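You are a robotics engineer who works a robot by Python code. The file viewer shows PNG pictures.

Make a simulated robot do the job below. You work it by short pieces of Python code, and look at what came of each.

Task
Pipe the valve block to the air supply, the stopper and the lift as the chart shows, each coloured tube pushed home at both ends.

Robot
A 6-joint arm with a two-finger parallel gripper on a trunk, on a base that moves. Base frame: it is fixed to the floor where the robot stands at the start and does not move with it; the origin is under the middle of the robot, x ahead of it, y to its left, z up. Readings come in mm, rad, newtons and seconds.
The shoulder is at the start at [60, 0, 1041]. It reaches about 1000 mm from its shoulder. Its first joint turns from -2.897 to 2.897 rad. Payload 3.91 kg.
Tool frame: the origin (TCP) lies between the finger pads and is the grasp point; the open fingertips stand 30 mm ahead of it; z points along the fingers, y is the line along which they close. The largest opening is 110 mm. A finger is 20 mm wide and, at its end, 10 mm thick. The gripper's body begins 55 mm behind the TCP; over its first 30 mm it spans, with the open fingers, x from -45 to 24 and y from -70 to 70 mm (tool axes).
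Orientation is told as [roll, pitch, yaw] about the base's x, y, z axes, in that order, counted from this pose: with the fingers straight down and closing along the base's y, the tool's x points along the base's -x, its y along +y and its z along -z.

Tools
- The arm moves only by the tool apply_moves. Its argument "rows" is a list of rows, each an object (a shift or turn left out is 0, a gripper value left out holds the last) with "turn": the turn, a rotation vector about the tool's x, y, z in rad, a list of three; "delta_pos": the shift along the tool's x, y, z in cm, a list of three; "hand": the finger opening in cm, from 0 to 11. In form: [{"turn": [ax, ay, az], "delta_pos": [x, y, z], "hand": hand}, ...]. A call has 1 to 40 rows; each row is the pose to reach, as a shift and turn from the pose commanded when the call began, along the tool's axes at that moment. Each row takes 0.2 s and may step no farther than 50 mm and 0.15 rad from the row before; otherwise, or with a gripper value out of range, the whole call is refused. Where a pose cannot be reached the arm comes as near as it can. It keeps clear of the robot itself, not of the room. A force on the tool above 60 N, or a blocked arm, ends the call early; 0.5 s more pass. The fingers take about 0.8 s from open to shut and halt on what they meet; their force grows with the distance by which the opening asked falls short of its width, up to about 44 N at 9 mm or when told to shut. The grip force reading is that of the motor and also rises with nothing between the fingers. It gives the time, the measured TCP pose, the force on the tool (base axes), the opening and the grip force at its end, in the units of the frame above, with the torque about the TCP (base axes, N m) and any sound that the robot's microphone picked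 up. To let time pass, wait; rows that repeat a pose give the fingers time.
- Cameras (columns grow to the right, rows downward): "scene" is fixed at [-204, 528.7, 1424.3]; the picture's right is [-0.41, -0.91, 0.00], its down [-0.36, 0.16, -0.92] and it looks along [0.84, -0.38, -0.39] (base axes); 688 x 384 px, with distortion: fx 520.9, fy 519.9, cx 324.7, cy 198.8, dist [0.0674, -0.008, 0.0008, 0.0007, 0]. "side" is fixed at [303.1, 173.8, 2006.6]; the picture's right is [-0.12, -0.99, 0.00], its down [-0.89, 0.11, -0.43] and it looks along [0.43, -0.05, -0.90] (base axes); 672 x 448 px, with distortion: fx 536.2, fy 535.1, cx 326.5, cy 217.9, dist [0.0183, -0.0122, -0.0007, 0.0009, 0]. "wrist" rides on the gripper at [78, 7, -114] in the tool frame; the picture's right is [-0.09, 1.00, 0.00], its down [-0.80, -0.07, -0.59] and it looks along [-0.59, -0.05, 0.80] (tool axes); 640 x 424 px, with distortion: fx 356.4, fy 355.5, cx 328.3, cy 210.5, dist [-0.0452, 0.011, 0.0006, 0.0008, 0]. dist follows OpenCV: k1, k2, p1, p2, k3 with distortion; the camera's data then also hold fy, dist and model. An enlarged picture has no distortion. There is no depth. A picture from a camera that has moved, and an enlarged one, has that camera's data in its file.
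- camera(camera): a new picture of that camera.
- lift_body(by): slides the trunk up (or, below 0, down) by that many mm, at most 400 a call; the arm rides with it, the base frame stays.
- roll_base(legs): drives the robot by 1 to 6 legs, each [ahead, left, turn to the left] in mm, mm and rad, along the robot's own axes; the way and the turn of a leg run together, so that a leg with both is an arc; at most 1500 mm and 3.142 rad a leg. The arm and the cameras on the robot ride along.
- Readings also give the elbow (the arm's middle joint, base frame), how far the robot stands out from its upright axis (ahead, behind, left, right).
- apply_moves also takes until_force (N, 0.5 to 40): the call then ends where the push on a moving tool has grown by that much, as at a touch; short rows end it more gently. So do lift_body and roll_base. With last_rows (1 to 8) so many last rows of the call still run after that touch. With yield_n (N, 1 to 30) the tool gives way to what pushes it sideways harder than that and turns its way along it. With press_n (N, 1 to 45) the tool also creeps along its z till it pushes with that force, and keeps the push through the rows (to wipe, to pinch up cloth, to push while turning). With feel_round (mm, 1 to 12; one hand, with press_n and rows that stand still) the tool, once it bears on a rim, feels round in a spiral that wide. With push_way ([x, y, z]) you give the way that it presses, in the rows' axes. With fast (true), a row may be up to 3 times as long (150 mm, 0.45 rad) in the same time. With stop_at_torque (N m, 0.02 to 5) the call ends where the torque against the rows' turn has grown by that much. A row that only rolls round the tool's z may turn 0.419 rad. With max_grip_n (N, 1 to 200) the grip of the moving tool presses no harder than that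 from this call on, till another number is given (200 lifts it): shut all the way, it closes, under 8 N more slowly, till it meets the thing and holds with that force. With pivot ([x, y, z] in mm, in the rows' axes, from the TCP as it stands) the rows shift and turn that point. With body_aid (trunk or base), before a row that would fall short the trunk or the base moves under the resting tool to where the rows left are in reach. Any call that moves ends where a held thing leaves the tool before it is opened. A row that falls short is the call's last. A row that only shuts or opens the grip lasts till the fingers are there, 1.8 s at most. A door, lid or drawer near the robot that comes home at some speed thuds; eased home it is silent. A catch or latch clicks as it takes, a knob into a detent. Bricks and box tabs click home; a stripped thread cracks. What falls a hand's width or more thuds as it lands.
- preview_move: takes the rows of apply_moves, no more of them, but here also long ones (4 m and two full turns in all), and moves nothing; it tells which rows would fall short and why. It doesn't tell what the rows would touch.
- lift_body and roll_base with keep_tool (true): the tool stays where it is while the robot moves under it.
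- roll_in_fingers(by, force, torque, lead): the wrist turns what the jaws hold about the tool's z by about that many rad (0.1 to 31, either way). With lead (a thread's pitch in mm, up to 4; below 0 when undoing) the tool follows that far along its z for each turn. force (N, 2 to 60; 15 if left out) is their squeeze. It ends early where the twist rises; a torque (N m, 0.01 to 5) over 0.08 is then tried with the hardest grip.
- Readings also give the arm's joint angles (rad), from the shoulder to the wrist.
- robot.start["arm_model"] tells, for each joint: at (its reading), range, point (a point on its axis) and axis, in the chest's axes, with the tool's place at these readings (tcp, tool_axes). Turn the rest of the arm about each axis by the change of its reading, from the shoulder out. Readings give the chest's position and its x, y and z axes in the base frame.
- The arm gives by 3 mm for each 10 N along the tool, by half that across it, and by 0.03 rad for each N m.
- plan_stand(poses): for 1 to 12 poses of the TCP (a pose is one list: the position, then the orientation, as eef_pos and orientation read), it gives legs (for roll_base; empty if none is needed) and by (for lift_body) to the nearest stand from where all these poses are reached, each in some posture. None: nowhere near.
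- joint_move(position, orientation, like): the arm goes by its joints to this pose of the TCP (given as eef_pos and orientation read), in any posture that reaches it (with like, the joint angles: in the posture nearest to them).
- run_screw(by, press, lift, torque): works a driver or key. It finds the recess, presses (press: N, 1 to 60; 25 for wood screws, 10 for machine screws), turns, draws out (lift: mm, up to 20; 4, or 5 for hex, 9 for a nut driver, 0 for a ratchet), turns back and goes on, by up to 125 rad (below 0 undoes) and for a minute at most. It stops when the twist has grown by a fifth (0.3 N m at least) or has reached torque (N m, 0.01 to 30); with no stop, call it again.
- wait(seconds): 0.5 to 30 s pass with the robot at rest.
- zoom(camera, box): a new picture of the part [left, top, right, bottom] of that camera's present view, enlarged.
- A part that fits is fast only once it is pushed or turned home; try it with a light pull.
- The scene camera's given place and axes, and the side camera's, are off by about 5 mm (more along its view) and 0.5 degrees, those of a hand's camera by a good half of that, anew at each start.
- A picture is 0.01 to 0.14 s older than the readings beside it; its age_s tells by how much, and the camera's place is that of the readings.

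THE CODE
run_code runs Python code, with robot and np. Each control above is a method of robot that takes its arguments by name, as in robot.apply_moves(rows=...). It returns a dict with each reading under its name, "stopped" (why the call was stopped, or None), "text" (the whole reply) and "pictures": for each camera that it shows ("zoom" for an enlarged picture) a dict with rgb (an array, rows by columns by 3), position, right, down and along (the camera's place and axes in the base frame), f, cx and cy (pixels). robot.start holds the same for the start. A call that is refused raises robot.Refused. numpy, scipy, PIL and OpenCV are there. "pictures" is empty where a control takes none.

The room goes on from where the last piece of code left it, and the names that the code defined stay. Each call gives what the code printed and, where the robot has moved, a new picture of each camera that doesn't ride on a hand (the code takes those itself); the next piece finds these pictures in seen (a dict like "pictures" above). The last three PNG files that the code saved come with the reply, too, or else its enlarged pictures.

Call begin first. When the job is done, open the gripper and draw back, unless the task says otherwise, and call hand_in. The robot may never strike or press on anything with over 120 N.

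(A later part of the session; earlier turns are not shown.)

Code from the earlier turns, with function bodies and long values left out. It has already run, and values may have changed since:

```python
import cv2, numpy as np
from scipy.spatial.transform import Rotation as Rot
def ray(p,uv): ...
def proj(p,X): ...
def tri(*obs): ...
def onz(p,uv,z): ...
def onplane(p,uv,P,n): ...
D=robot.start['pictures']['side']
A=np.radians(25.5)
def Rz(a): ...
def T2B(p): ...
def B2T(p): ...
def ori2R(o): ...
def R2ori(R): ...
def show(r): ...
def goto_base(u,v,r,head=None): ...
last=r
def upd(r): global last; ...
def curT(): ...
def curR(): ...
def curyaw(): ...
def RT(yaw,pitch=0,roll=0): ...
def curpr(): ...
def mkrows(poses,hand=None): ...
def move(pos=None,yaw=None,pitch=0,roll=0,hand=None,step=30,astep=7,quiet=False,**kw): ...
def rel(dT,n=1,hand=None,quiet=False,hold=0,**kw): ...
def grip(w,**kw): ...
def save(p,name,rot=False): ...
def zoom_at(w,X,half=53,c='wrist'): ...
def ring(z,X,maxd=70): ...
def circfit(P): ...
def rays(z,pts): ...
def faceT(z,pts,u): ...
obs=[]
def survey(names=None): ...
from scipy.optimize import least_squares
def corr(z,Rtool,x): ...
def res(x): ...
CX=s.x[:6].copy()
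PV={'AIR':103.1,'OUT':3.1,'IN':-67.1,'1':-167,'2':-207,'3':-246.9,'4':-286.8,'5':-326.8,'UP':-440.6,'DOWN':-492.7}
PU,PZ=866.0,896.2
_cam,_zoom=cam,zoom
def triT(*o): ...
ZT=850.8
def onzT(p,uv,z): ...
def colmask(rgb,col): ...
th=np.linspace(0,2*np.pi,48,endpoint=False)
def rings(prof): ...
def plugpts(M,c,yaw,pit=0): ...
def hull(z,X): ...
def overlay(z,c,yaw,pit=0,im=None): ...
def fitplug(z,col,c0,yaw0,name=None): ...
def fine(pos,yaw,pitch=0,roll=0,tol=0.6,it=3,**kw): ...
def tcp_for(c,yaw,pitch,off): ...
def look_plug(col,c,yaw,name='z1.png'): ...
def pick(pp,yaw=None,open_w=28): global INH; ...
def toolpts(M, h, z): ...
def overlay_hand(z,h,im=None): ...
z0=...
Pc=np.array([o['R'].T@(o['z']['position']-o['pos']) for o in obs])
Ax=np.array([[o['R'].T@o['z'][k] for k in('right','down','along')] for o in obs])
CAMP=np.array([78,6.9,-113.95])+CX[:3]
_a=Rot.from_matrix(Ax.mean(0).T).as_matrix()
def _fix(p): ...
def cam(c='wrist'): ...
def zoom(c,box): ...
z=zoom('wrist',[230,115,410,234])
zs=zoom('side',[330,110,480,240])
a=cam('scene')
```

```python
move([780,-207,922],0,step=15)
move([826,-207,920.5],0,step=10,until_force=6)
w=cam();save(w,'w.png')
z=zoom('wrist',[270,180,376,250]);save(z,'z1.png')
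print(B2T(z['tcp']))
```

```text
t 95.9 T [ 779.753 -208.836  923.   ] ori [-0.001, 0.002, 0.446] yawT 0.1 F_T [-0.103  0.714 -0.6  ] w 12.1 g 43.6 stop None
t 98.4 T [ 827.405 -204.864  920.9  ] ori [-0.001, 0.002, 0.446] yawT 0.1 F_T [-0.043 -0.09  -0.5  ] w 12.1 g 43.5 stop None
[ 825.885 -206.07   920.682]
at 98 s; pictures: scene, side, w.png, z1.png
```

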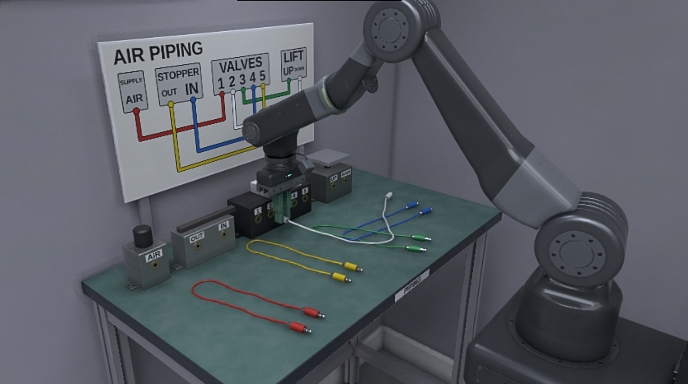

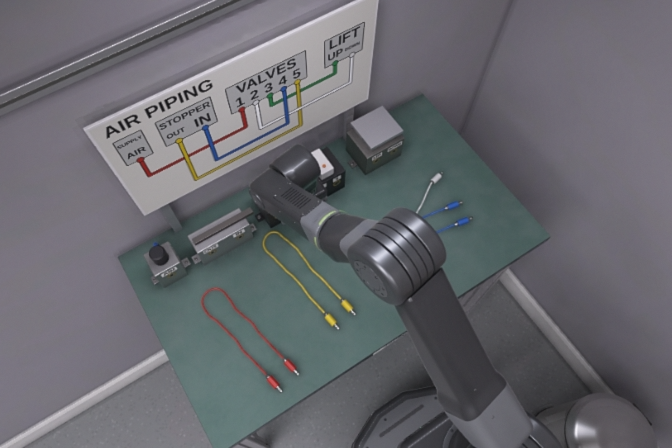

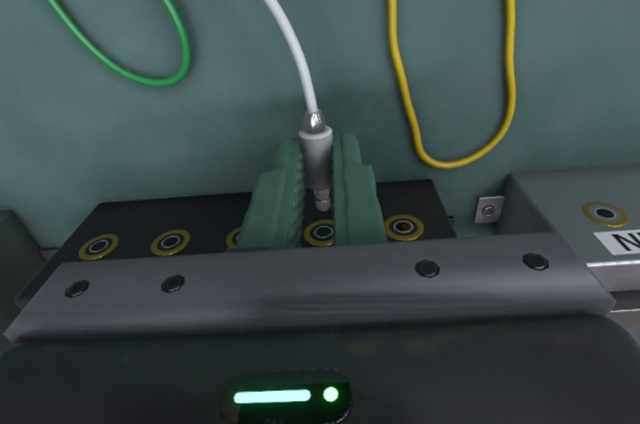

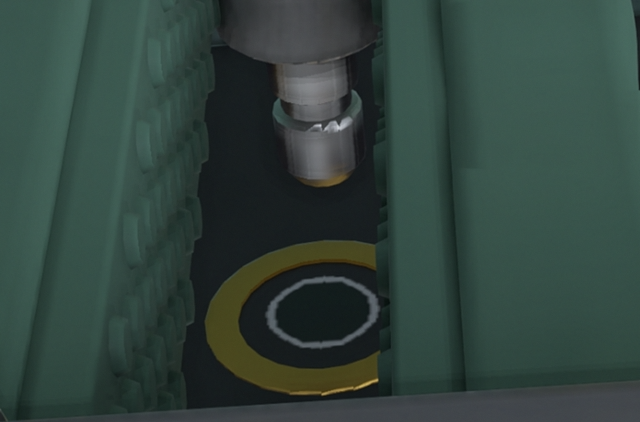

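```python
def circ(n,r,dT=np.zeros(3)): return (np.c_[np.full(48,PU),PV[n]+r*np.cos(th),PZ+r*np.sin(th)]+dT)@Rz(A).T
def locate(target,h,name='z1.png'):
    # returns apparent shift (table axes) of all ports against their mapped places, and tip-to-hole vector
    w=cam();data=[]
    for n in PV:
        X=T2B([PU,PV[n],PZ]);u,v=proj(w,X)[0]
        if n==target or not(25<u<615 and 15<v<250) or abs(PV[n]-PV[target])>150: continue
        z=zoom_at(w,X);b=ring(z,X,60)
        if b is not None: data.append((n,z,b[2][::3],1.0))
    X=T2B([PU,PV[target],PZ]);u,v=proj(w,X)[0]
    z=zoom('wrist',[270,min(v,240)-52,376,min(v,240)+18])
    # outer edge of the part of the target ring that is seen
    hsv=cv2.cvtColor(cv2.GaussianBlur(z['rgb'],(0,0),1.0),cv2.COLOR_RGB2HSV)
    m=((hsv[...,0]>14)&(hsv[...,0]<36)&(hsv[...,1]>85)&(hsv[...,2]>45)).astype(np.uint8)
    cs=cv2.findContours(m,cv2.RETR_LIST,cv2.CHAIN_APPROX_NONE)[0]
    pts=np.vstack([c[:,0,:] for c in cs if len(c)>60]).astype(float)
    def rr(z,n,p,d):
        P=faceT(z,p,PU+d[0]);return np.hypot(P[:,1]-PV[n]-d[1],P[:,2]-PZ-d[2])
    d=np.zeros(3)
    if data:
        d=least_squares(lambda d:np.concatenate([rr(z_,n,p,d)-10 for n,z_,p,_ in data]+[d*0.3]),d).x
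    d1=d.copy()
    sel=pts
    for tol in (1.2,0.6,0.4):
        sel=pts[abs(rr(z,target,pts,d)-10)<tol]
        d=least_squares(lambda d:np.concatenate([(rr(z_,n,p,d)-10)*0.5 for n,z_,p,_ in data]+[rr(z,target,sel,d)-10,d*0.3]),d,loss='soft_l1',f_scale=0.15).x
    im=overlay_hand(z,h)
    for r_ in (10,4.5): cv2.polylines(im,[np.round(proj(z,circ(target,r_,d))*16).astype(np.int32)],True,(0,255,255),1,cv2.LINE_AA,4)
    tip=B2T(toolpts(np.array([[27.,0,0]]),h,z)[0]);hole=np.array([PU,PV[target],PZ])+d
    q=proj(z,T2B([hole[0],tip[1],tip[2]]))[0];cv2.drawMarker(im,(int(round(q[0])),int(round(q[1]))),(255,0,0),cv2.MARKER_CROSS,14,1)
    save(im,name)
    print('rings',[x[0] for x in data],'d',d1,d,'n',len(sel),'tip->hole',hole-tip,'tool ori',np.degrees(R2ori(z['R'])-[0,0,A]))
    return hole-tip
h=[0.0,0,24.5,0,0]
e=locate('2',h)
```

```text
rings ['IN', '1', '4', '5'] d [0.545 0.743 0.521] [0.558 0.675 0.487] n 396 tip->hole [13.727 -0.268  0.564] tool ori [-0.034  0.126  0.058]
at 98 s; pictures: z1.png
```

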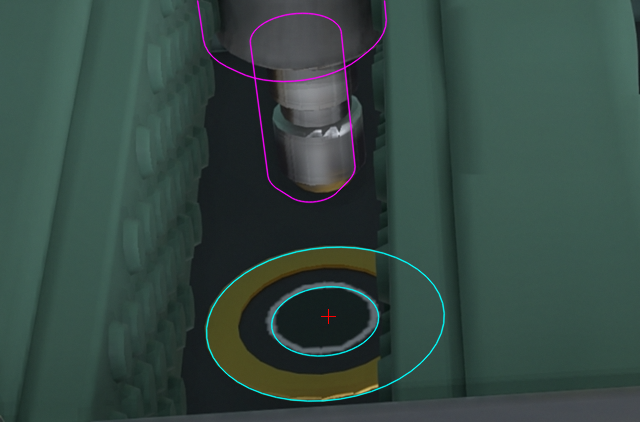

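```python
print(B2T(z0['position']-z0['R']@CAMP))
STEM=rings([(13,3.5),(25.3,3.5),(26.3,2.9),(27,1.6)])
h=[1.0,0.85,24.5,0,0]
e=locate('2',h)
z=zoom('wrist',[250,115,390,208]);save(overlay_hand(z,h),'z2.png')
```

```text
[ 845.379 -597.565  883.53 ]
rings ['IN', '1', '4', '5'] d [0.542 0.745 0.524] [0.555 0.676 0.488] n 392 tip->hole [14.726 -1.116  0.564] tool ori [-0.034  0.126  0.058]
at 98 s; pictures: z1.png, z2.png
```

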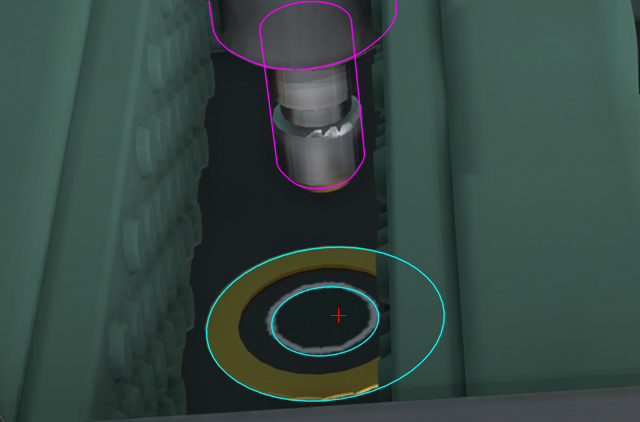

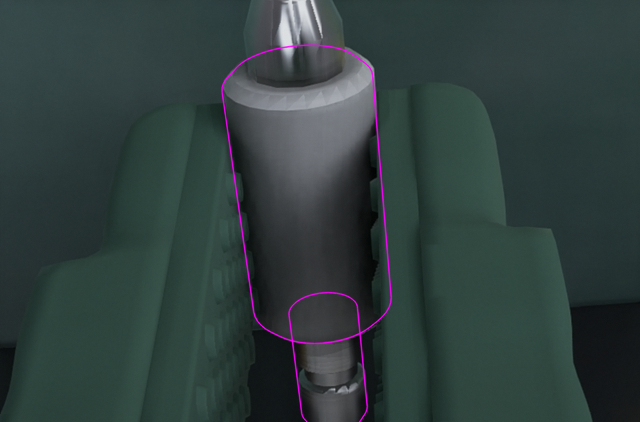

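```python
h=[0.6,0.85,25.1,0,0]
rel([10,-1.1,1.15],n=4,hold=1)
e=locate('2',h)
```

```text
t 99.6 T [ 837.185 -206.427  921.4  ] ori [-0.001, 0.002, 0.446] yawT 0.1 F_T [ 0.16   1.032 -1.4  ] w 12.1 g 44.1 stop None
rings ['IN', '1', '4', '5'] d [1.142 0.405 0.526] [1.182 0.495 0.42 ] n 294 tip->hole [3.431 0.235 0.337] tool ori [-0.128  0.044 -0.061]
at 100 s; pictures: scene, side, z1.png
```

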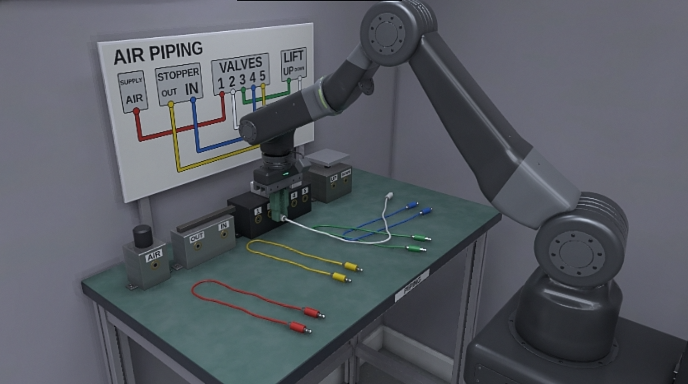

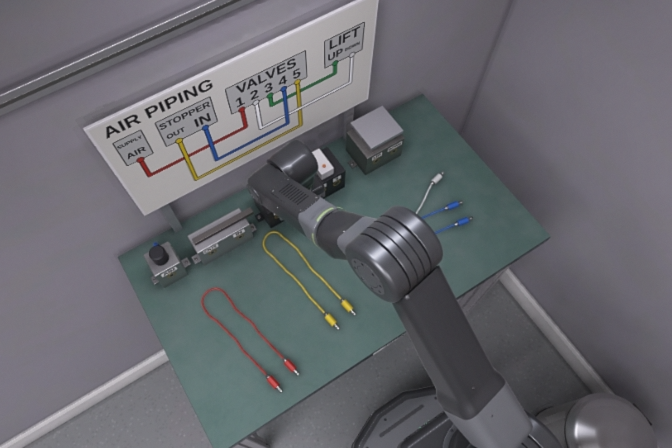

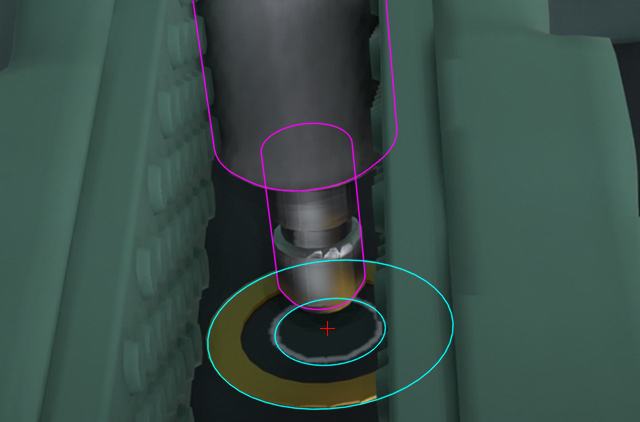

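```python
def extra(r):
    return [l for l in r['text'].split('\n') if any(k in l.lower() for k in('sound','click','heard','thud','crack','micro'))]
rel([0,0.2,0.3],quiet=True)
for i in range(12):
    r=rel([2,0,0],n=2,hold=2,quiet=True)
    F=B2T(r['force']);p=cam()
    print(i,B2T(p['tcp']),curT(),F,B2T(r['wrist_torque']),r['width'],r['stopped'],extra(r))
    if r['stopped'] or F[0]<-12 or np.hypot(F[1],F[2])>8: break
z=zoom('wrist',[250,135,390,228]);save(overlay_hand(z,h),'z2.png')
print(r['text'])
```

```text
0 [ 837.694 -206.883  921.376] [ 837.632 -206.418  921.8  ] [ 0.047 -0.133 -0.5  ] [0.   0.   0.02] 12.1 None []
1 [ 840.958 -207.23   921.959] [ 841.575 -206.747  922.5  ] [-0.168 -0.585 -0.8  ] [ 0.    -0.022  0.04 ] 12.1 None []
2 [ 841.637 -206.675  920.806] [ 841.497 -207.375  921.4  ] [-0.142  0.4    0.7  ] [-0.     0.022 -0.02 ] 12.1 None []
3 [ 843.431 -207.981  921.416] [ 845.004 -208.383  920.4  ] [-0.422 -1.35  -2.3  ] [-0.01   0.049 -0.01 ] 12.1 None []
4 [ 845.036 -208.069  920.784] [ 845.427 -207.034  920.2  ] [-3.156 -1.043 -3.3  ] [-0.012  0.138 -0.01 ] 12.1 None []
5 [ 846.293 -207.016  919.615] [ 847.047 -207.585  920.9  ] [-3.63  -2.036 -3.2  ] [-0.048  0.178 -0.09 ] 12.1 None []
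6 [ 848.767 -207.301  920.574] [ 848.745 -207.509  921.3  ] [-4.133 -1.463 -3.3  ] [-0.026  0.178 -0.03 ] 12.1 None []
7 [ 849.681 -206.634  920.208] [ 849.972 -206.099  921.6  ] [-6.081 -2.528 -1.5  ] [-0.075  0.191 -0.05 ] 12.1 None []
8 [ 851.33  -207.678  921.092] [ 851.377 -207.102  920.1  ] [-8.608 -1.323 -3.9  ] [-0.089  0.231 -0.02 ] 12.1 None []
9 [ 851.364 -208.37   920.91 ] [ 851.914 -207.137  920.2  ] [-11.738  -1.381  -1.7  ] [-0.038  0.339 -0.02 ] 12.1 None []
10 [ 854.864 -208.473  920.462] [ 855.814 -207.556  920.3  ] [-8.268 -0.377 -2.3  ] [-0.023  0.255 -0.04 ] 12.1 None ['heard: snap']
11 [ 855.039 -208.484  920.469] [ 856.037 -207.552  920.4  ] [-14.495  -2.282  -0.9  ] [-0.04   0.218  0.05 ] 12.1 None []
clock: 110.9
eef_pos: [862.0, 181.2, 920.4]
orientation: [-0.003, 0.017, 0.444]
force: [-12.1, -8.3, -0.9]
mean force: [-12.24, -8.34, -1.36]
wrist_torque: [-0.13, 0.18, 0.05]
width: 12.1
grip_force: 44.0
joint angles: [-0.161, 1.002, 0.0, 0.979, -0.002, 1.176, 0.164]
elbow: [571.7, 61.6, 1315.4]
joints allow a turn about the tool's z of: [2.793, -3.142]
trunk travel left (down, up): [-456.0, 84.0]
robot x, y, heading: [242.3, -159.1, 0.445]
stands out: [751.0, 280.0, 280.0, 280.0]
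chest position: [243.8, -158.0, 1040.3]
chest axes: [[0.901, 0.4337, -0.0004], [-0.4337, 0.901, 0.0], [0.0004, 0.0002, 1.0]]
at 111 s; pictures: scene, side, z2.png
```

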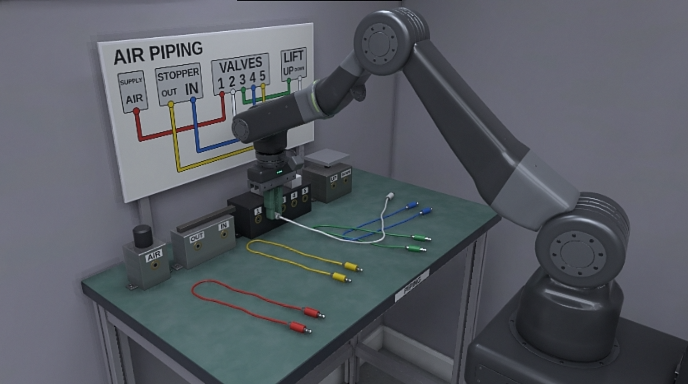

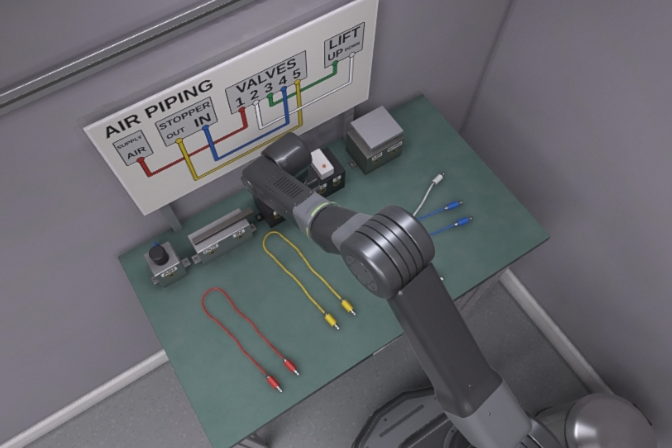

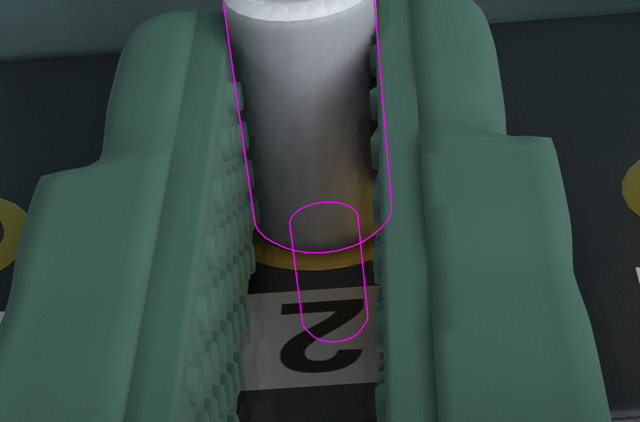

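```python
def tug(maxF=4.5,n=10):
    for i in range(n):
        r=rel([-1,0,0],n=1,hold=3,quiet=True)
        F=B2T(r.get('mean force',r['force']));p=cam()
        print(' tug',i,B2T(p['tcp']),F,extra(r))
        if F[0]>maxF or extra(r): break
    return F
F=tug()
z=zoom('wrist',[250,135,390,228]);save(overlay_hand(z,h),'z2.png')
```

```text
tug 0 [ 854.992 -208.44   920.498] [-13.39   -2.034  -1.19 ] []
 tug 1 [ 854.922 -208.458  920.4  ] [-9.225 -1.826 -1.5  ] []
 tug 2 [ 856.122 -207.108  920.529] [-4.607 -1.459 -2.29 ] []
 tug 3 [ 856.178 -207.107  920.567] [-4.108 -2.295 -2.54 ] []
 tug 4 [ 855.769 -206.986  921.205] [-0.943 -2.697 -3.19 ] []
 tug 5 [ 855.658 -207.013  921.194] [ 1.482 -1.283 -3.85 ] []
 tug 6 [ 854.099 -207.8    921.084] [ 6.009 -2.035 -4.6  ] []
at 117 s; pictures: scene, side, z2.png
```

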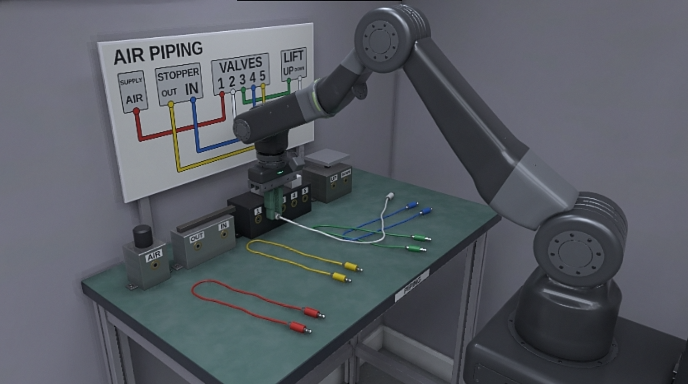

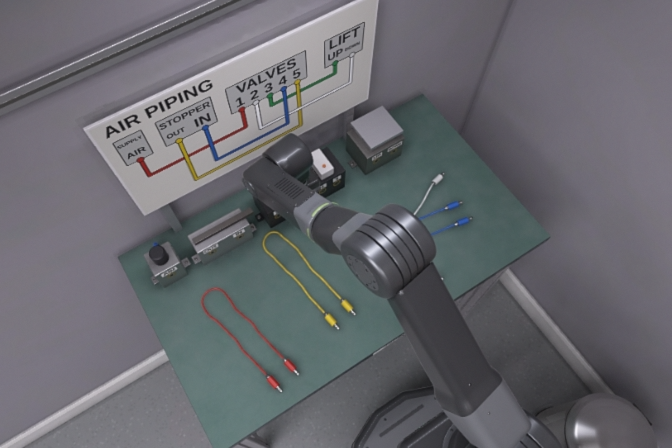

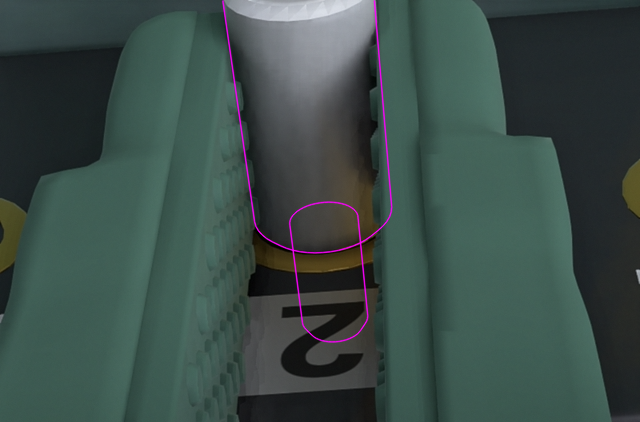

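```python
def release():
    r=rel([3,0,0],n=2,hold=2)
    grip(25)
    rel([-4,0,0],n=1,quiet=True)
    rel([-6,0,50],n=4)
release()
w=cam();save(w,'w.png')
move([760,-400,1000],0)
zs=zoom('side',[250,170,340,235]);save(zs,'z1.png')
zc=zoom('scene',[235,185,325,240]);save(zc,'z2.png')
```

```text
t 118.1 T [ 855.68  -207.603  920.2  ] ori [-0.005, 0.005, 0.442] yawT -0.2 F_T [-2.168 -1.293 -4.   ] w 12.1 g 44.6 stop None
t 119.5 T [ 856.002 -208.09   920.4  ] ori [-0.004, 0.006, 0.445] yawT -0.0 F_T [-0.49  -0.099  0.4  ] w 25.1 g 0.2 stop None
t 121.3 T [ 846.446 -206.523  972.5  ] ori [-0.004, 0.008, 0.445] yawT -0.0 F_T [-0.404  0.082 -0.4  ] w 25.1 g 0.0 stop None
t 123.7 T [ 759.264 -401.15   998.5  ] ori [-0.001, -0.005, 0.444] yawT -0.1 F_T [ 0.137 -0.176 -0.2  ] w 25.1 g 0.1 stop None
at 124 s; pictures: scene, side, w.png, z1.png, z2.png
```

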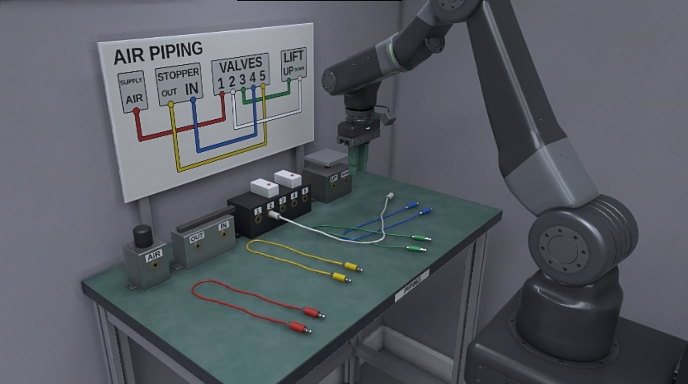

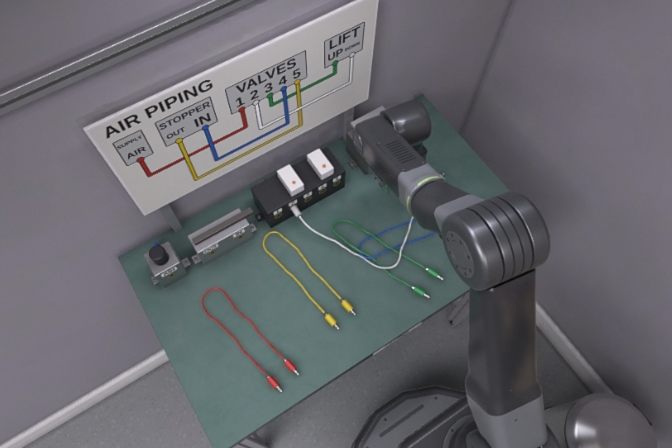

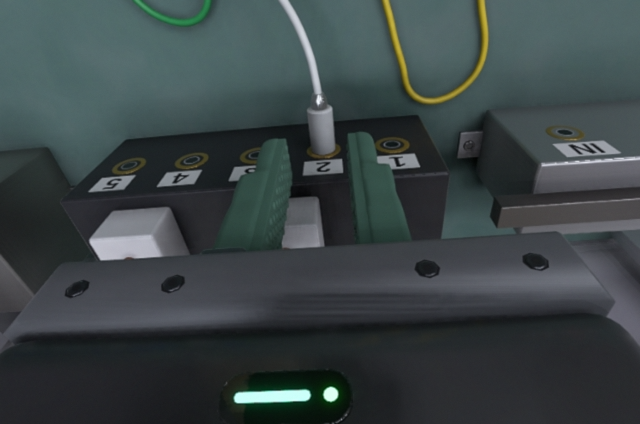

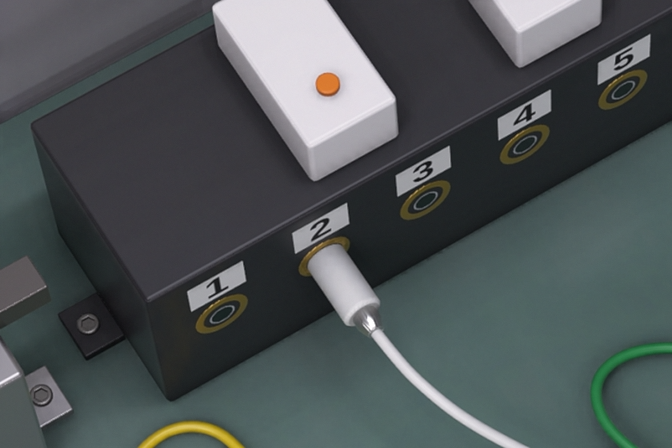

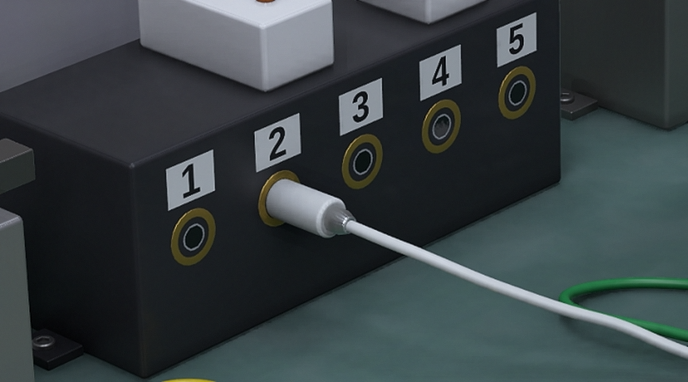

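```python
def sideT(uv): return onzT(D,uv,ZT+7)
print(sideT((431,169)),'<- was 794.9,-557.5')
DOFF=np.array([794.9,-557.5,ZT+7])-sideT((431,169))
c=sideT((437,178))+DOFF;print(c)
move([c[0],c[1],935],-70,hand=28)
pp=look_plug('white',c,-70)
```

```text
[ 790.093 -562.393  857.8  ] <- was 794.9,-557.5
[ 766.37  -554.272  857.8  ]
t 126.6 T [ 766.57 -553.54  934.2 ] ori [-0.002, 0.007, -0.779] yawT -70.1 F_T [-1.032  0.16   0.6  ] w 27.9 g 0.0 stop None
white u 760.8 v -554.8 yaw -77.2 shrink 0.61 med 0.10
at 127 s; pictures: scene, side, w.png, z1.png
```

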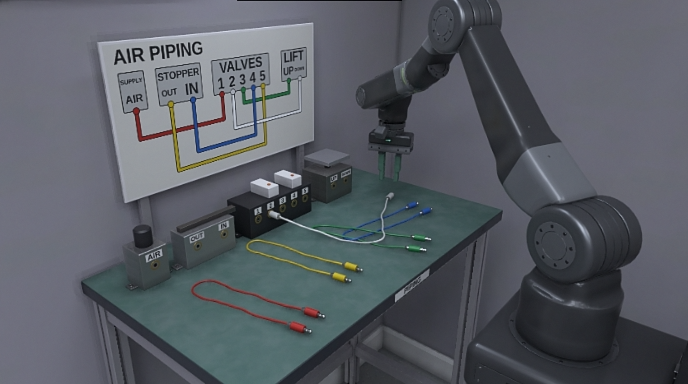

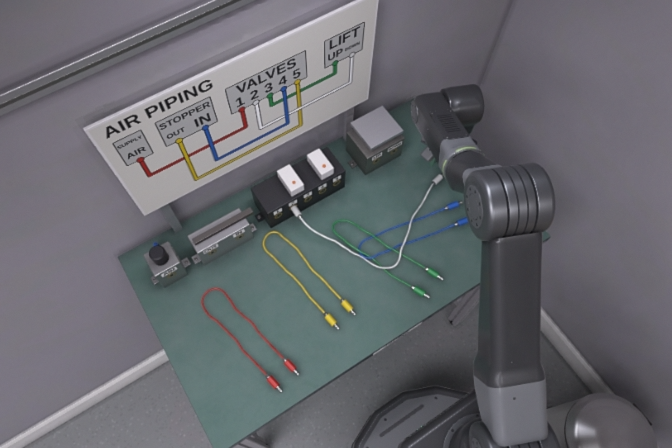

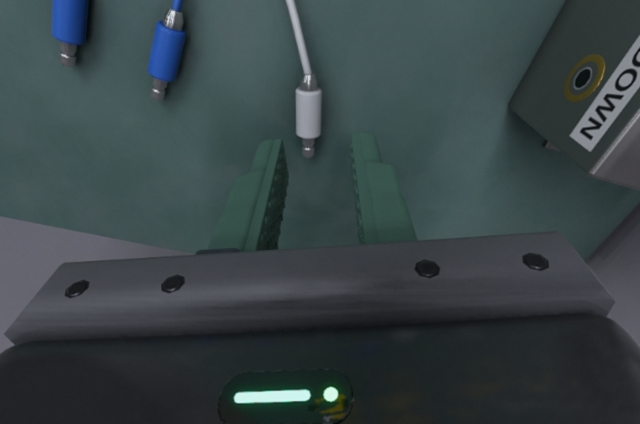

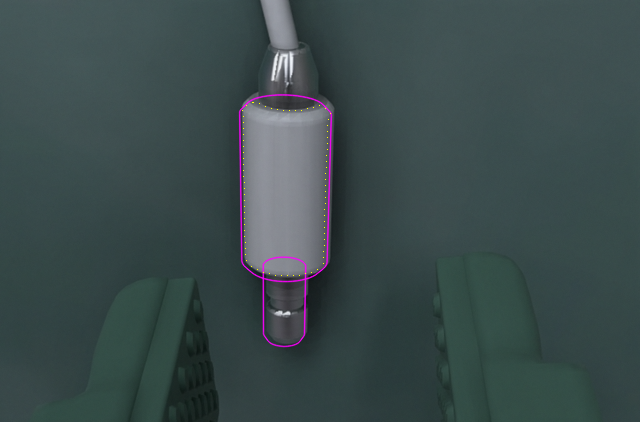

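```python
def camT():
    p=cam();return (2*B2T(p['tcp'])+curT())/3
def pick(pp,yaw=None,open_w=28):
    global h
    yaw=pp[2] if yaw is None else yaw
    g=tcp_for([pp[0],pp[1],ZT+7],yaw,0,[-2.0,0.6,23.5])
    r=move(g+[0,0,14],yaw,hand=open_w,step=10,quiet=True,until_force=5)
    if r['stopped']: return False
    d=g+[0,0,3]-camT()
    r=rel(d,n=4,quiet=True,until_force=4)
    if r['stopped']: show(r);return False
    r=rel([0,0,-7],n=14,until_force=2.5)
    zt=camT()[2]
    if not r['stopped'] or abs(zt-(ZT+30))>2: print('odd touch',zt);return False
    rel([0,0,0.6],quiet=True,hold=1)
    grip(0,max_grip_n=200)
    p=cam();INH=p['R'].T@(T2B([pp[0],pp[1],ZT+7])-p['tcp'])
    print('touch z',zt,'in hand',INH,'pitch',curpr())
    h=[INH[0],0.85,23.4,0,0]
    return last['width']>11 and last['width']<13.5
def inhand(name='z2.png'):
    z=zoom('wrist',[245,118,395,218]);save(overlay_hand(z,h),name);return z
if pick(pp):
    rel([0,0,40],n=4);inhand()
```

```text
t 132.6 T [ 759.799 -552.637  879.   ] ori [0.001, -0.003, -0.901] yawT -77.1 F_T [-0.667 -0.236  0.3  ] w 28.1 g 0.0 stop stopped in row 11: the force on the tool changed by as much as was asked; the commanded pose now lies on the row's line, as far along as the tool got
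t 134.4 T [ 759.537 -552.955  879.2  ] ori [0.001, -0.002, -0.901] yawT -77.1 F_T [ 0.164  0.808 -0.6  ] w 12.4 g 43.9 stop None
touch z 879.9185734213164 in hand [-1.012  1.946 22.775] pitch (np.float64(-0.11459155902616465), np.float64(0.057295779513082325))
t 135.6 T [ 759.442 -552.688  921.4  ] ori [0.001, -0.002, -0.901] yawT -77.1 F_T [0.607 1.04  0.1  ] w 12.4 g 43.6 stop None
at 136 s; pictures: scene, side, z2.png
```

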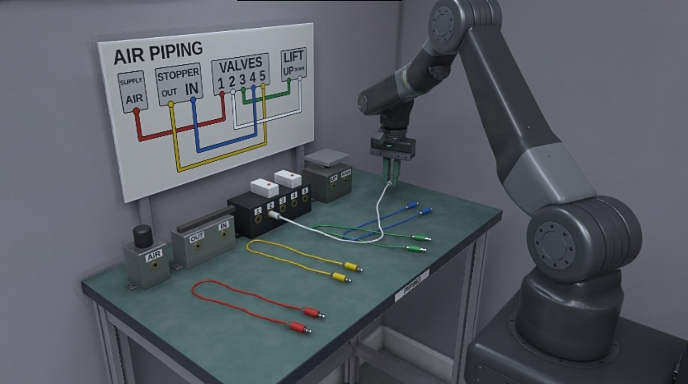

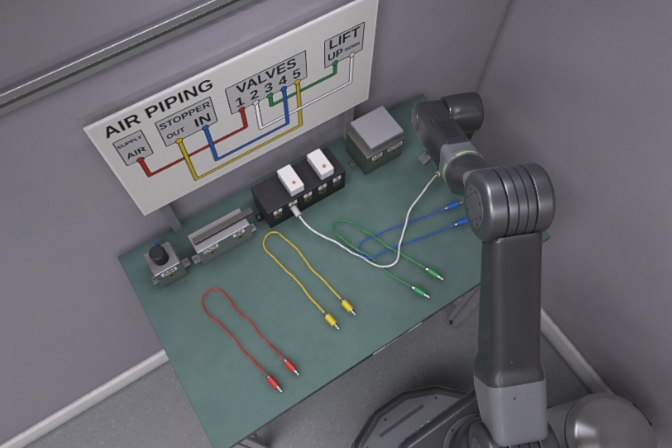

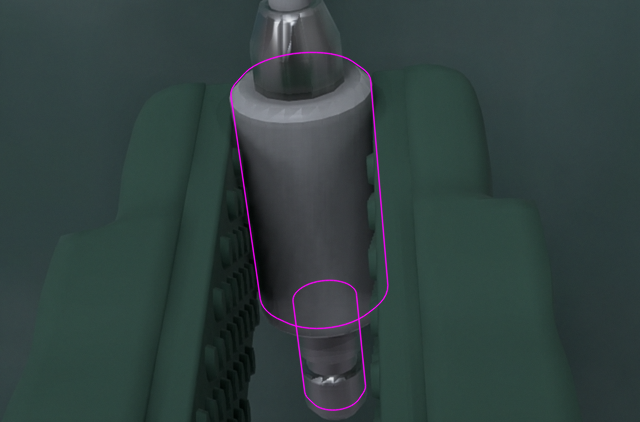

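```python
h=[-2.3,0.85,23.4,0,0]
def standoff(n,d): return np.array([PU-27+h[0]-d,PV[n]-h[1],PZ+h[2]])
move([770,-500,945],0,step=15)
move(standoff('DOWN',35),0,step=10)
r=rel(standoff('DOWN',14)-camT(),n=5,until_force=5)
e=locate('DOWN',h)
zc=zoom('scene',[280,120,400,210]);save(zc,'z2.png')
```

```text
t 138.7 T [ 769.554 -499.899  943.8  ] ori [-0.001, -0.004, 0.443] yawT -0.1 F_T [-0.847 -0.15  -0.2  ] w 12.4 g 44.0 stop None
t 140.6 T [ 802.078 -493.032  920.9  ] ori [-0.001, 0.002, 0.449] yawT 0.2 F_T [ 0.047 -0.133  0.4  ] w 12.4 g 43.8 stop None
t 142.1 T [ 822.417 -494.756  920.2  ] ori [-0.001, 0.002, 0.449] yawT 0.2 F_T [-0.667 -0.236  0.   ] w 12.4 g 43.7 stop None
rings [] d [0. 0. 0.] [ 0.661  0.238 -0.553] n 228 tip->hole [15.511 -0.056 -0.313] tool ori [-0.031  0.05   0.217]
at 142 s; pictures: scene, side, z1.png, z2.png
```

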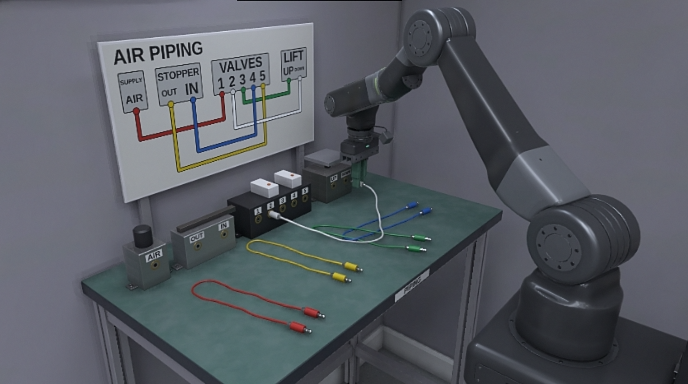

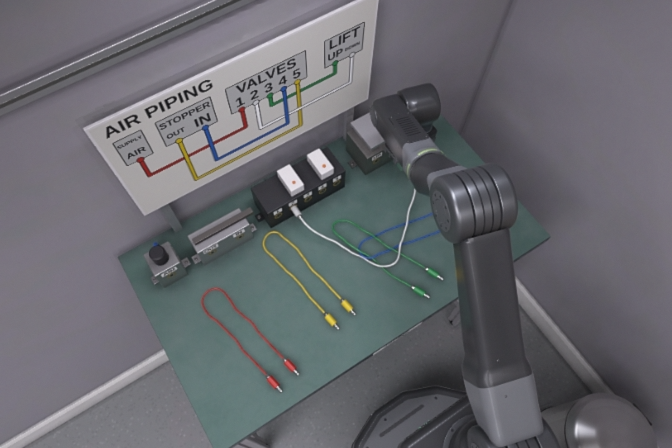

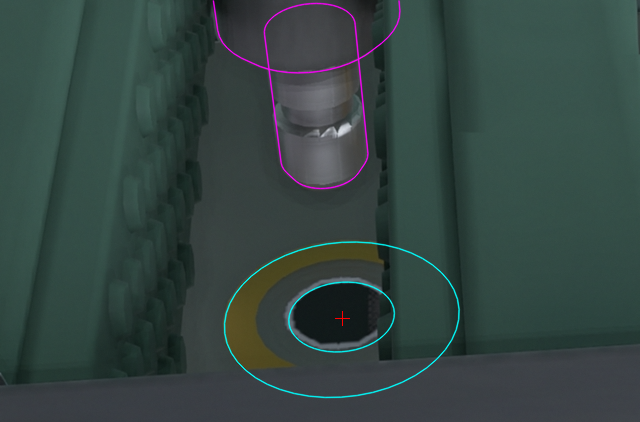

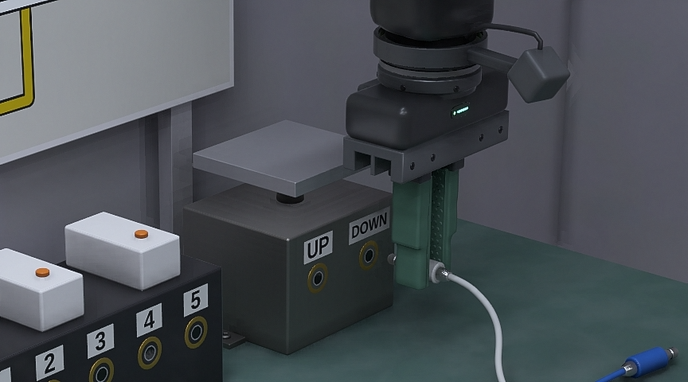

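```python
def approach(n,e):
    r=rel([e[0]-4,e[1],e[2]],n=5,hold=1,until_force=5,quiet=True)
    if r['stopped']: show(r);return None
    return locate(n,h)
def push(e):
    rel([0,e[1],e[2]],quiet=True,hold=1)
    snap=False;trav=0
    for i in range(16):
        st=2 if i else max(1,e[0]-1)
        r=rel([st,0,0],n=2,hold=2,quiet=True);trav+=st
        F=B2T(r.get('mean force',r['force']));p=cam();ex=extra(r)
        print(i,'%.1f'%(trav-e[0]),B2T(p['tcp']),F,B2T(r['wrist_torque']),r['stopped'],ex)
        if any('snap' in x for x in ex): snap=True
        if r['stopped'] or np.hypot(F[1],F[2])>9: break
        if snap and F[0]<-10: break
        if F[0]<-20 or (F[0]<-9 and trav-e[0]<8): break
        if abs(F[1])>2.5 or abs(F[2])>2.5:
            rel([0,np.clip(F[1]*0.15,-.6,.6),np.clip(F[2]*0.2,-.6,.6)],quiet=True)
    return snap
e=approach('DOWN',e)
if e is not None and np.hypot(e[1],e[2])<1.2:
    ok=push(e);print(ok);inhand()
```

```text
rings ['UP'] d [1.613 0.345 0.151] [1.183 0.166 0.784] n 283 tip->hole [ 4.19   0.311 -0.019] tool ori [0.069 0.075 0.166]
0 -1.0 [ 837.309 -493.297  921.538] [-0.259 -0.032 -0.26 ] [0.018 0.014 0.   ] None []
1 1.0 [ 839.246 -493.216  920.113] [-0.552  0.119  0.11 ] [ 0.    0.   -0.01] None []
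2 3.0 [ 840.133 -493.312  918.786] [-2.507  0.597 -0.87 ] [-0.01   0.071  0.02 ] None []
3 5.0 [ 842.78  -493.171  916.489] [-3.558 -0.607 -3.11 ] [-0.02  0.12 -0.02] None []
4 7.0 [ 842.323 -494.108  918.136] [-3.834 -0.188 -5.12 ] [0.019 0.202 0.02 ] None []
5 9.0 [ 845.    -493.494  917.647] [-3.166 -1.226 -2.98 ] [-0.033  0.116 -0.03 ] None []
6 11.0 [ 846.66  -494.099  918.977] [-4.41  -0.511 -1.7  ] [-0.011  0.094 -0.01 ] None []
7 13.0 [ 847.781 -494.694  917.19 ] [-8.311  0.042 -1.55 ] [0.019 0.202 0.02 ] None []
8 15.0 [ 850.236 -494.318  917.413] [-11.071  -0.447  -0.71 ] [-0.023  0.255 -0.02 ] None []
9 17.0 [ 851.514 -492.47   916.791] [-9.309 -0.889 -0.98 ] [-0.008  0.17  -0.03 ] None ['heard: snap']
10 19.0 [ 853.794 -494.169  917.346] [-10.609   0.196  -3.07 ] [ 0.032  0.229 -0.03 ] None []
True
at 155 s; pictures: scene, side, z1.png, z2.png
```

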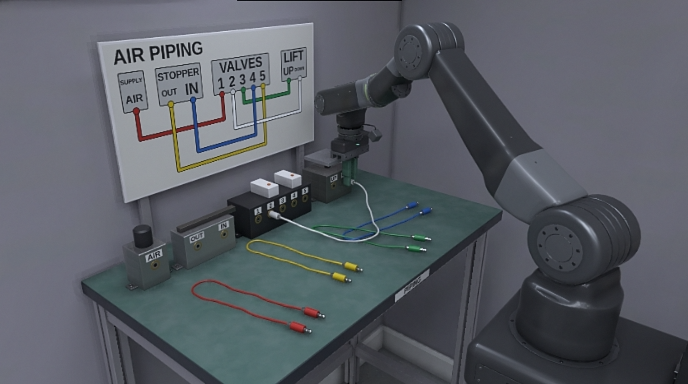

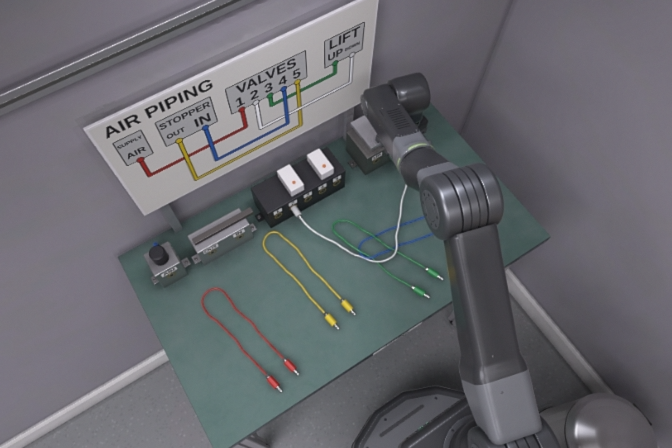

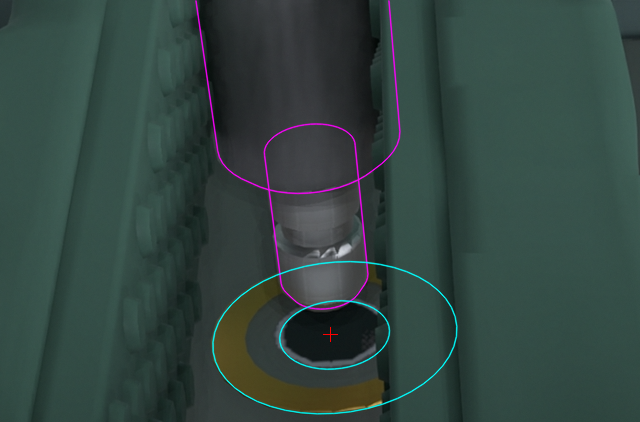

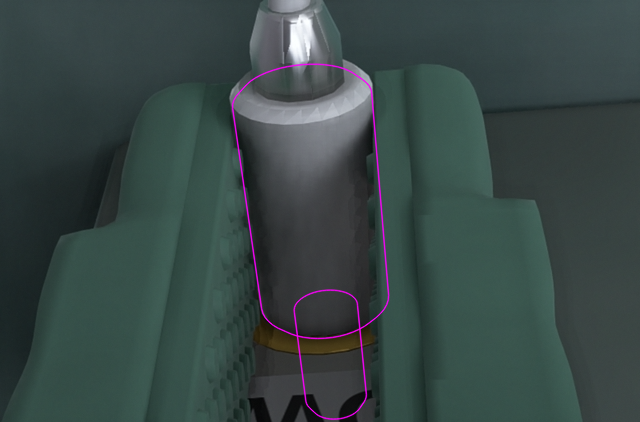

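```python
def firm():
    for i in range(3):
        r=rel([1,0,0],hold=3,quiet=True);F=B2T(r.get('mean force',r['force']));print(' firm',B2T(cam()['tcp']),F,extra(r))
        if F[0]<-14: break
firm();F=tug(4.0,12)
if F[0]>3: release()
w=cam();save(w,'w.png')
move([700,-250,1100],0)
zs=zoom('side',[340,120,430,185]);save(zs,'z1.png')
zc=zoom('scene',[305,155,395,210]);save(zc,'z2.png')
```

```text
firm [ 853.88  -494.166  917.354] [-12.15   -1.129  -1.99 ] []
 firm [ 854.498 -493.259  917.893] [-16.185  -0.623   0.08 ] []
 tug 0 [ 854.449 -493.287  917.871] [-14.654   0.774  -0.27 ] []
 tug 1 [ 854.398 -495.18   918.247] [-12.616  -0.597   0.12 ] []
 tug 2 [ 853.359 -494.22   916.759] [-8.915 -0.922 -0.91 ] []
 tug 3 [ 853.235 -494.214  916.713] [-6.681 -0.093 -1.18 ] []
 tug 4 [ 853.676 -494.818  917.869] [-2.076 -0.683 -3.38 ] []
 tug 5 [ 854.005 -492.844  917.037] [ 0.813 -1.64  -3.26 ] []
 tug 6 [ 853.944 -492.928  917.077] [ 3.417 -1.198 -3.59 ] []
 tug 7 [ 853.758 -493.91   916.54 ] [ 7.281 -1.645 -4.21 ] []
t 164.8 T [ 853.963 -492.962  916.2  ] ori [0.0, 0.0, 0.448] yawT 0.2 F_T [-1.11  -0.468 -2.3  ] w 12.4 g 43.5 stop None
t 165.6 T [ 854.586 -492.816  916.3  ] ori [0.0, 0.002, 0.448] yawT 0.2 F_T [-0.667 -0.236  0.6  ] w 25.3 g 0.0 stop None
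t 167.4 T [ 844.68  -494.074  968.4  ] ori [0.0, 0.002, 0.448] yawT 0.2 F_T [-0.224 -0.004 -0.3  ] w 25.3 g 0.1 stop None
t 170.5 T [ 699.984 -248.786 1098.9  ] ori [-0.002, 0.002, 0.446] yawT 0.1 F_T [0.31  0.185 0.   ] w 25.3 g 0.0 stop None
at 171 s; pictures: scene, side, w.png, z1.png, z2.png
```

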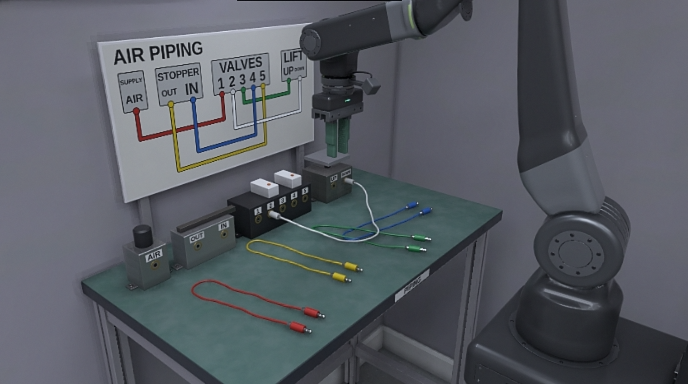

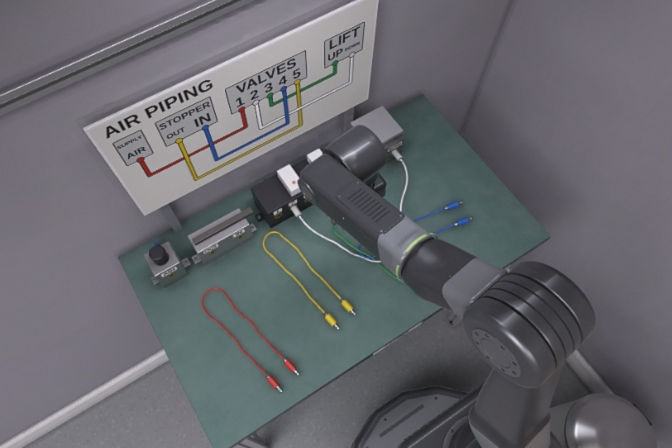

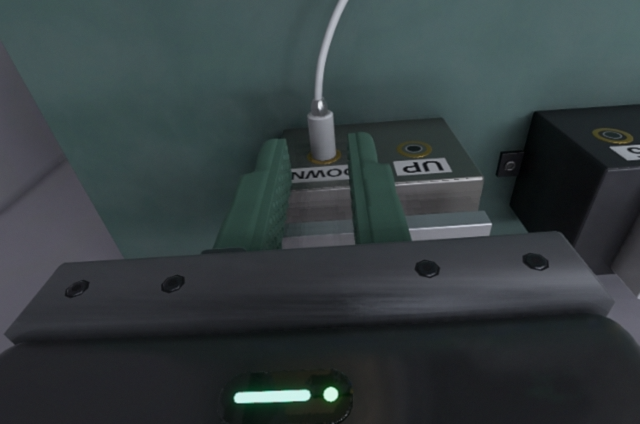

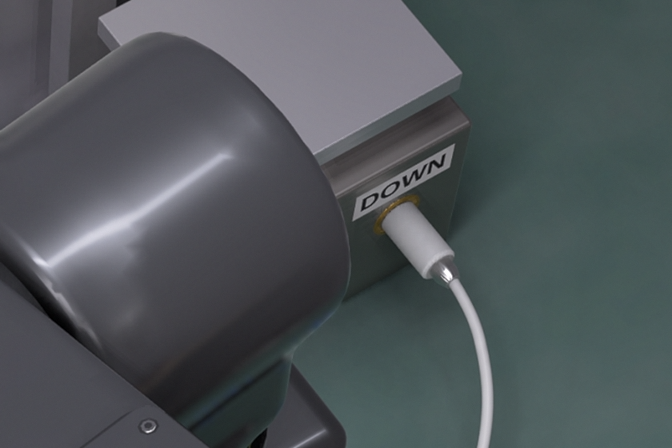

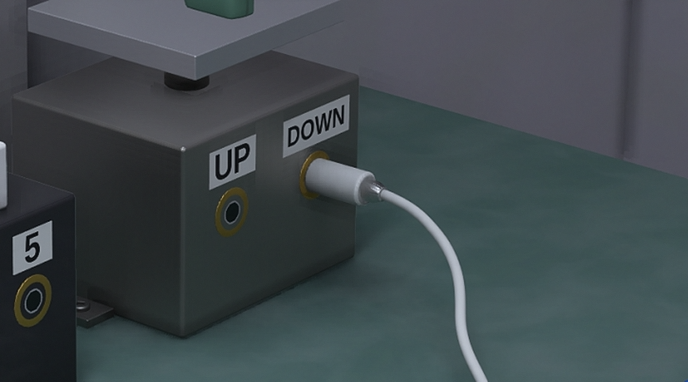

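```python
ZT=850.3
c=sideT((433,273))+DOFF;c1=sideT((419,292))+DOFF;print(c,c1)
move([600,-380,1010],-150,step=30)
print(last['joint angles'])
move([c[0],c[1],935],-150,hand=28)
pp=look_plug('green',c,-150)
```

```text
[ 573.898 -394.989  857.3  ] [ 554.835 -341.332  857.3  ]
t 175.7 T [ 600.349 -379.861 1008.   ] ori [-0.002, 0.007, -2.179] yawT -150.3 F_T [-0.322  0.486  0.9  ] w 25.3 g 0.0 stop None
[0.178, 0.421, 0.0, 1.728, 0.009, 0.99, 2.445]
t 176.8 T [ 572.603 -395.987  935.7  ] ori [0.002, 0.001, -2.171] yawT -149.9 F_T [ 0.146 -0.623  0.2  ] w 28.1 g 0.1 stop None
green u 572.5 v -400.0 yaw -158.6 shrink 2.84 med 0.18
at 177 s; pictures: scene, side, w.png, z1.png
```

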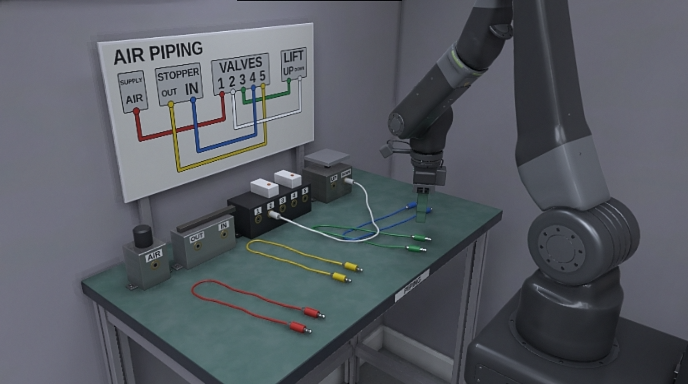

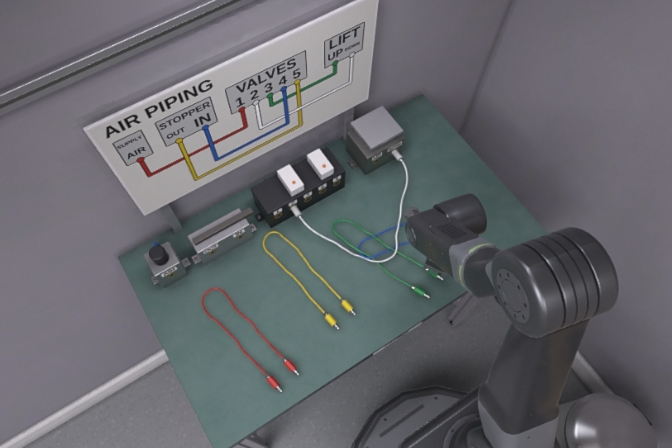

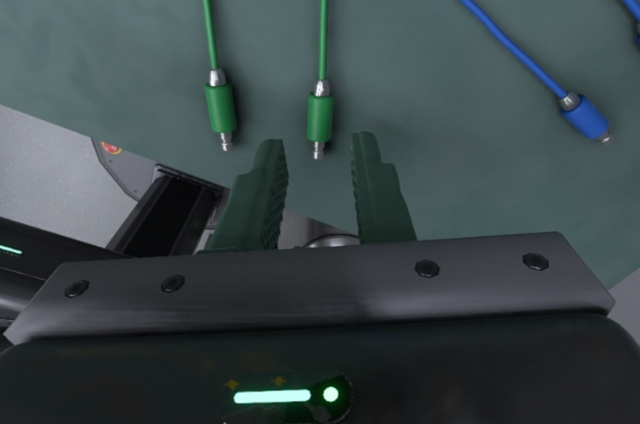

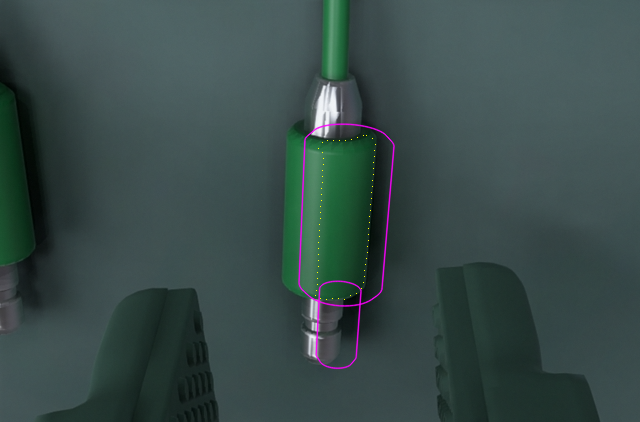

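```python
def colmask(rgb,col):
    hsv=cv2.cvtColor(cv2.GaussianBlur(rgb,(0,0),1.0),cv2.COLOR_RGB2HSV).astype(int);h,s_,v=hsv[...,0],hsv[...,1],hsv[...,2]
    if col=='white': m=(s_<45)&(v>95)
    if col=='red': m=((h<10)|(h>165))&(s_>80)&(v>35)
    if col=='yellow': m=(h>17)&(h<40)&(s_>90)&(v>45)
    if col=='blue': m=(h>102)&(h<125)&(s_>110)&(v>40)
    if col=='green': m=(h>55)&(h<80)&(s_>85)&(v>25)
    return m.astype(np.uint8)
pp=look_plug('green',c,-157)
```

```text
green u 571.5 v -397.3 yaw -158.8 shrink -0.01 med 0.15
at 177 s; pictures: w.png, z1.png
```

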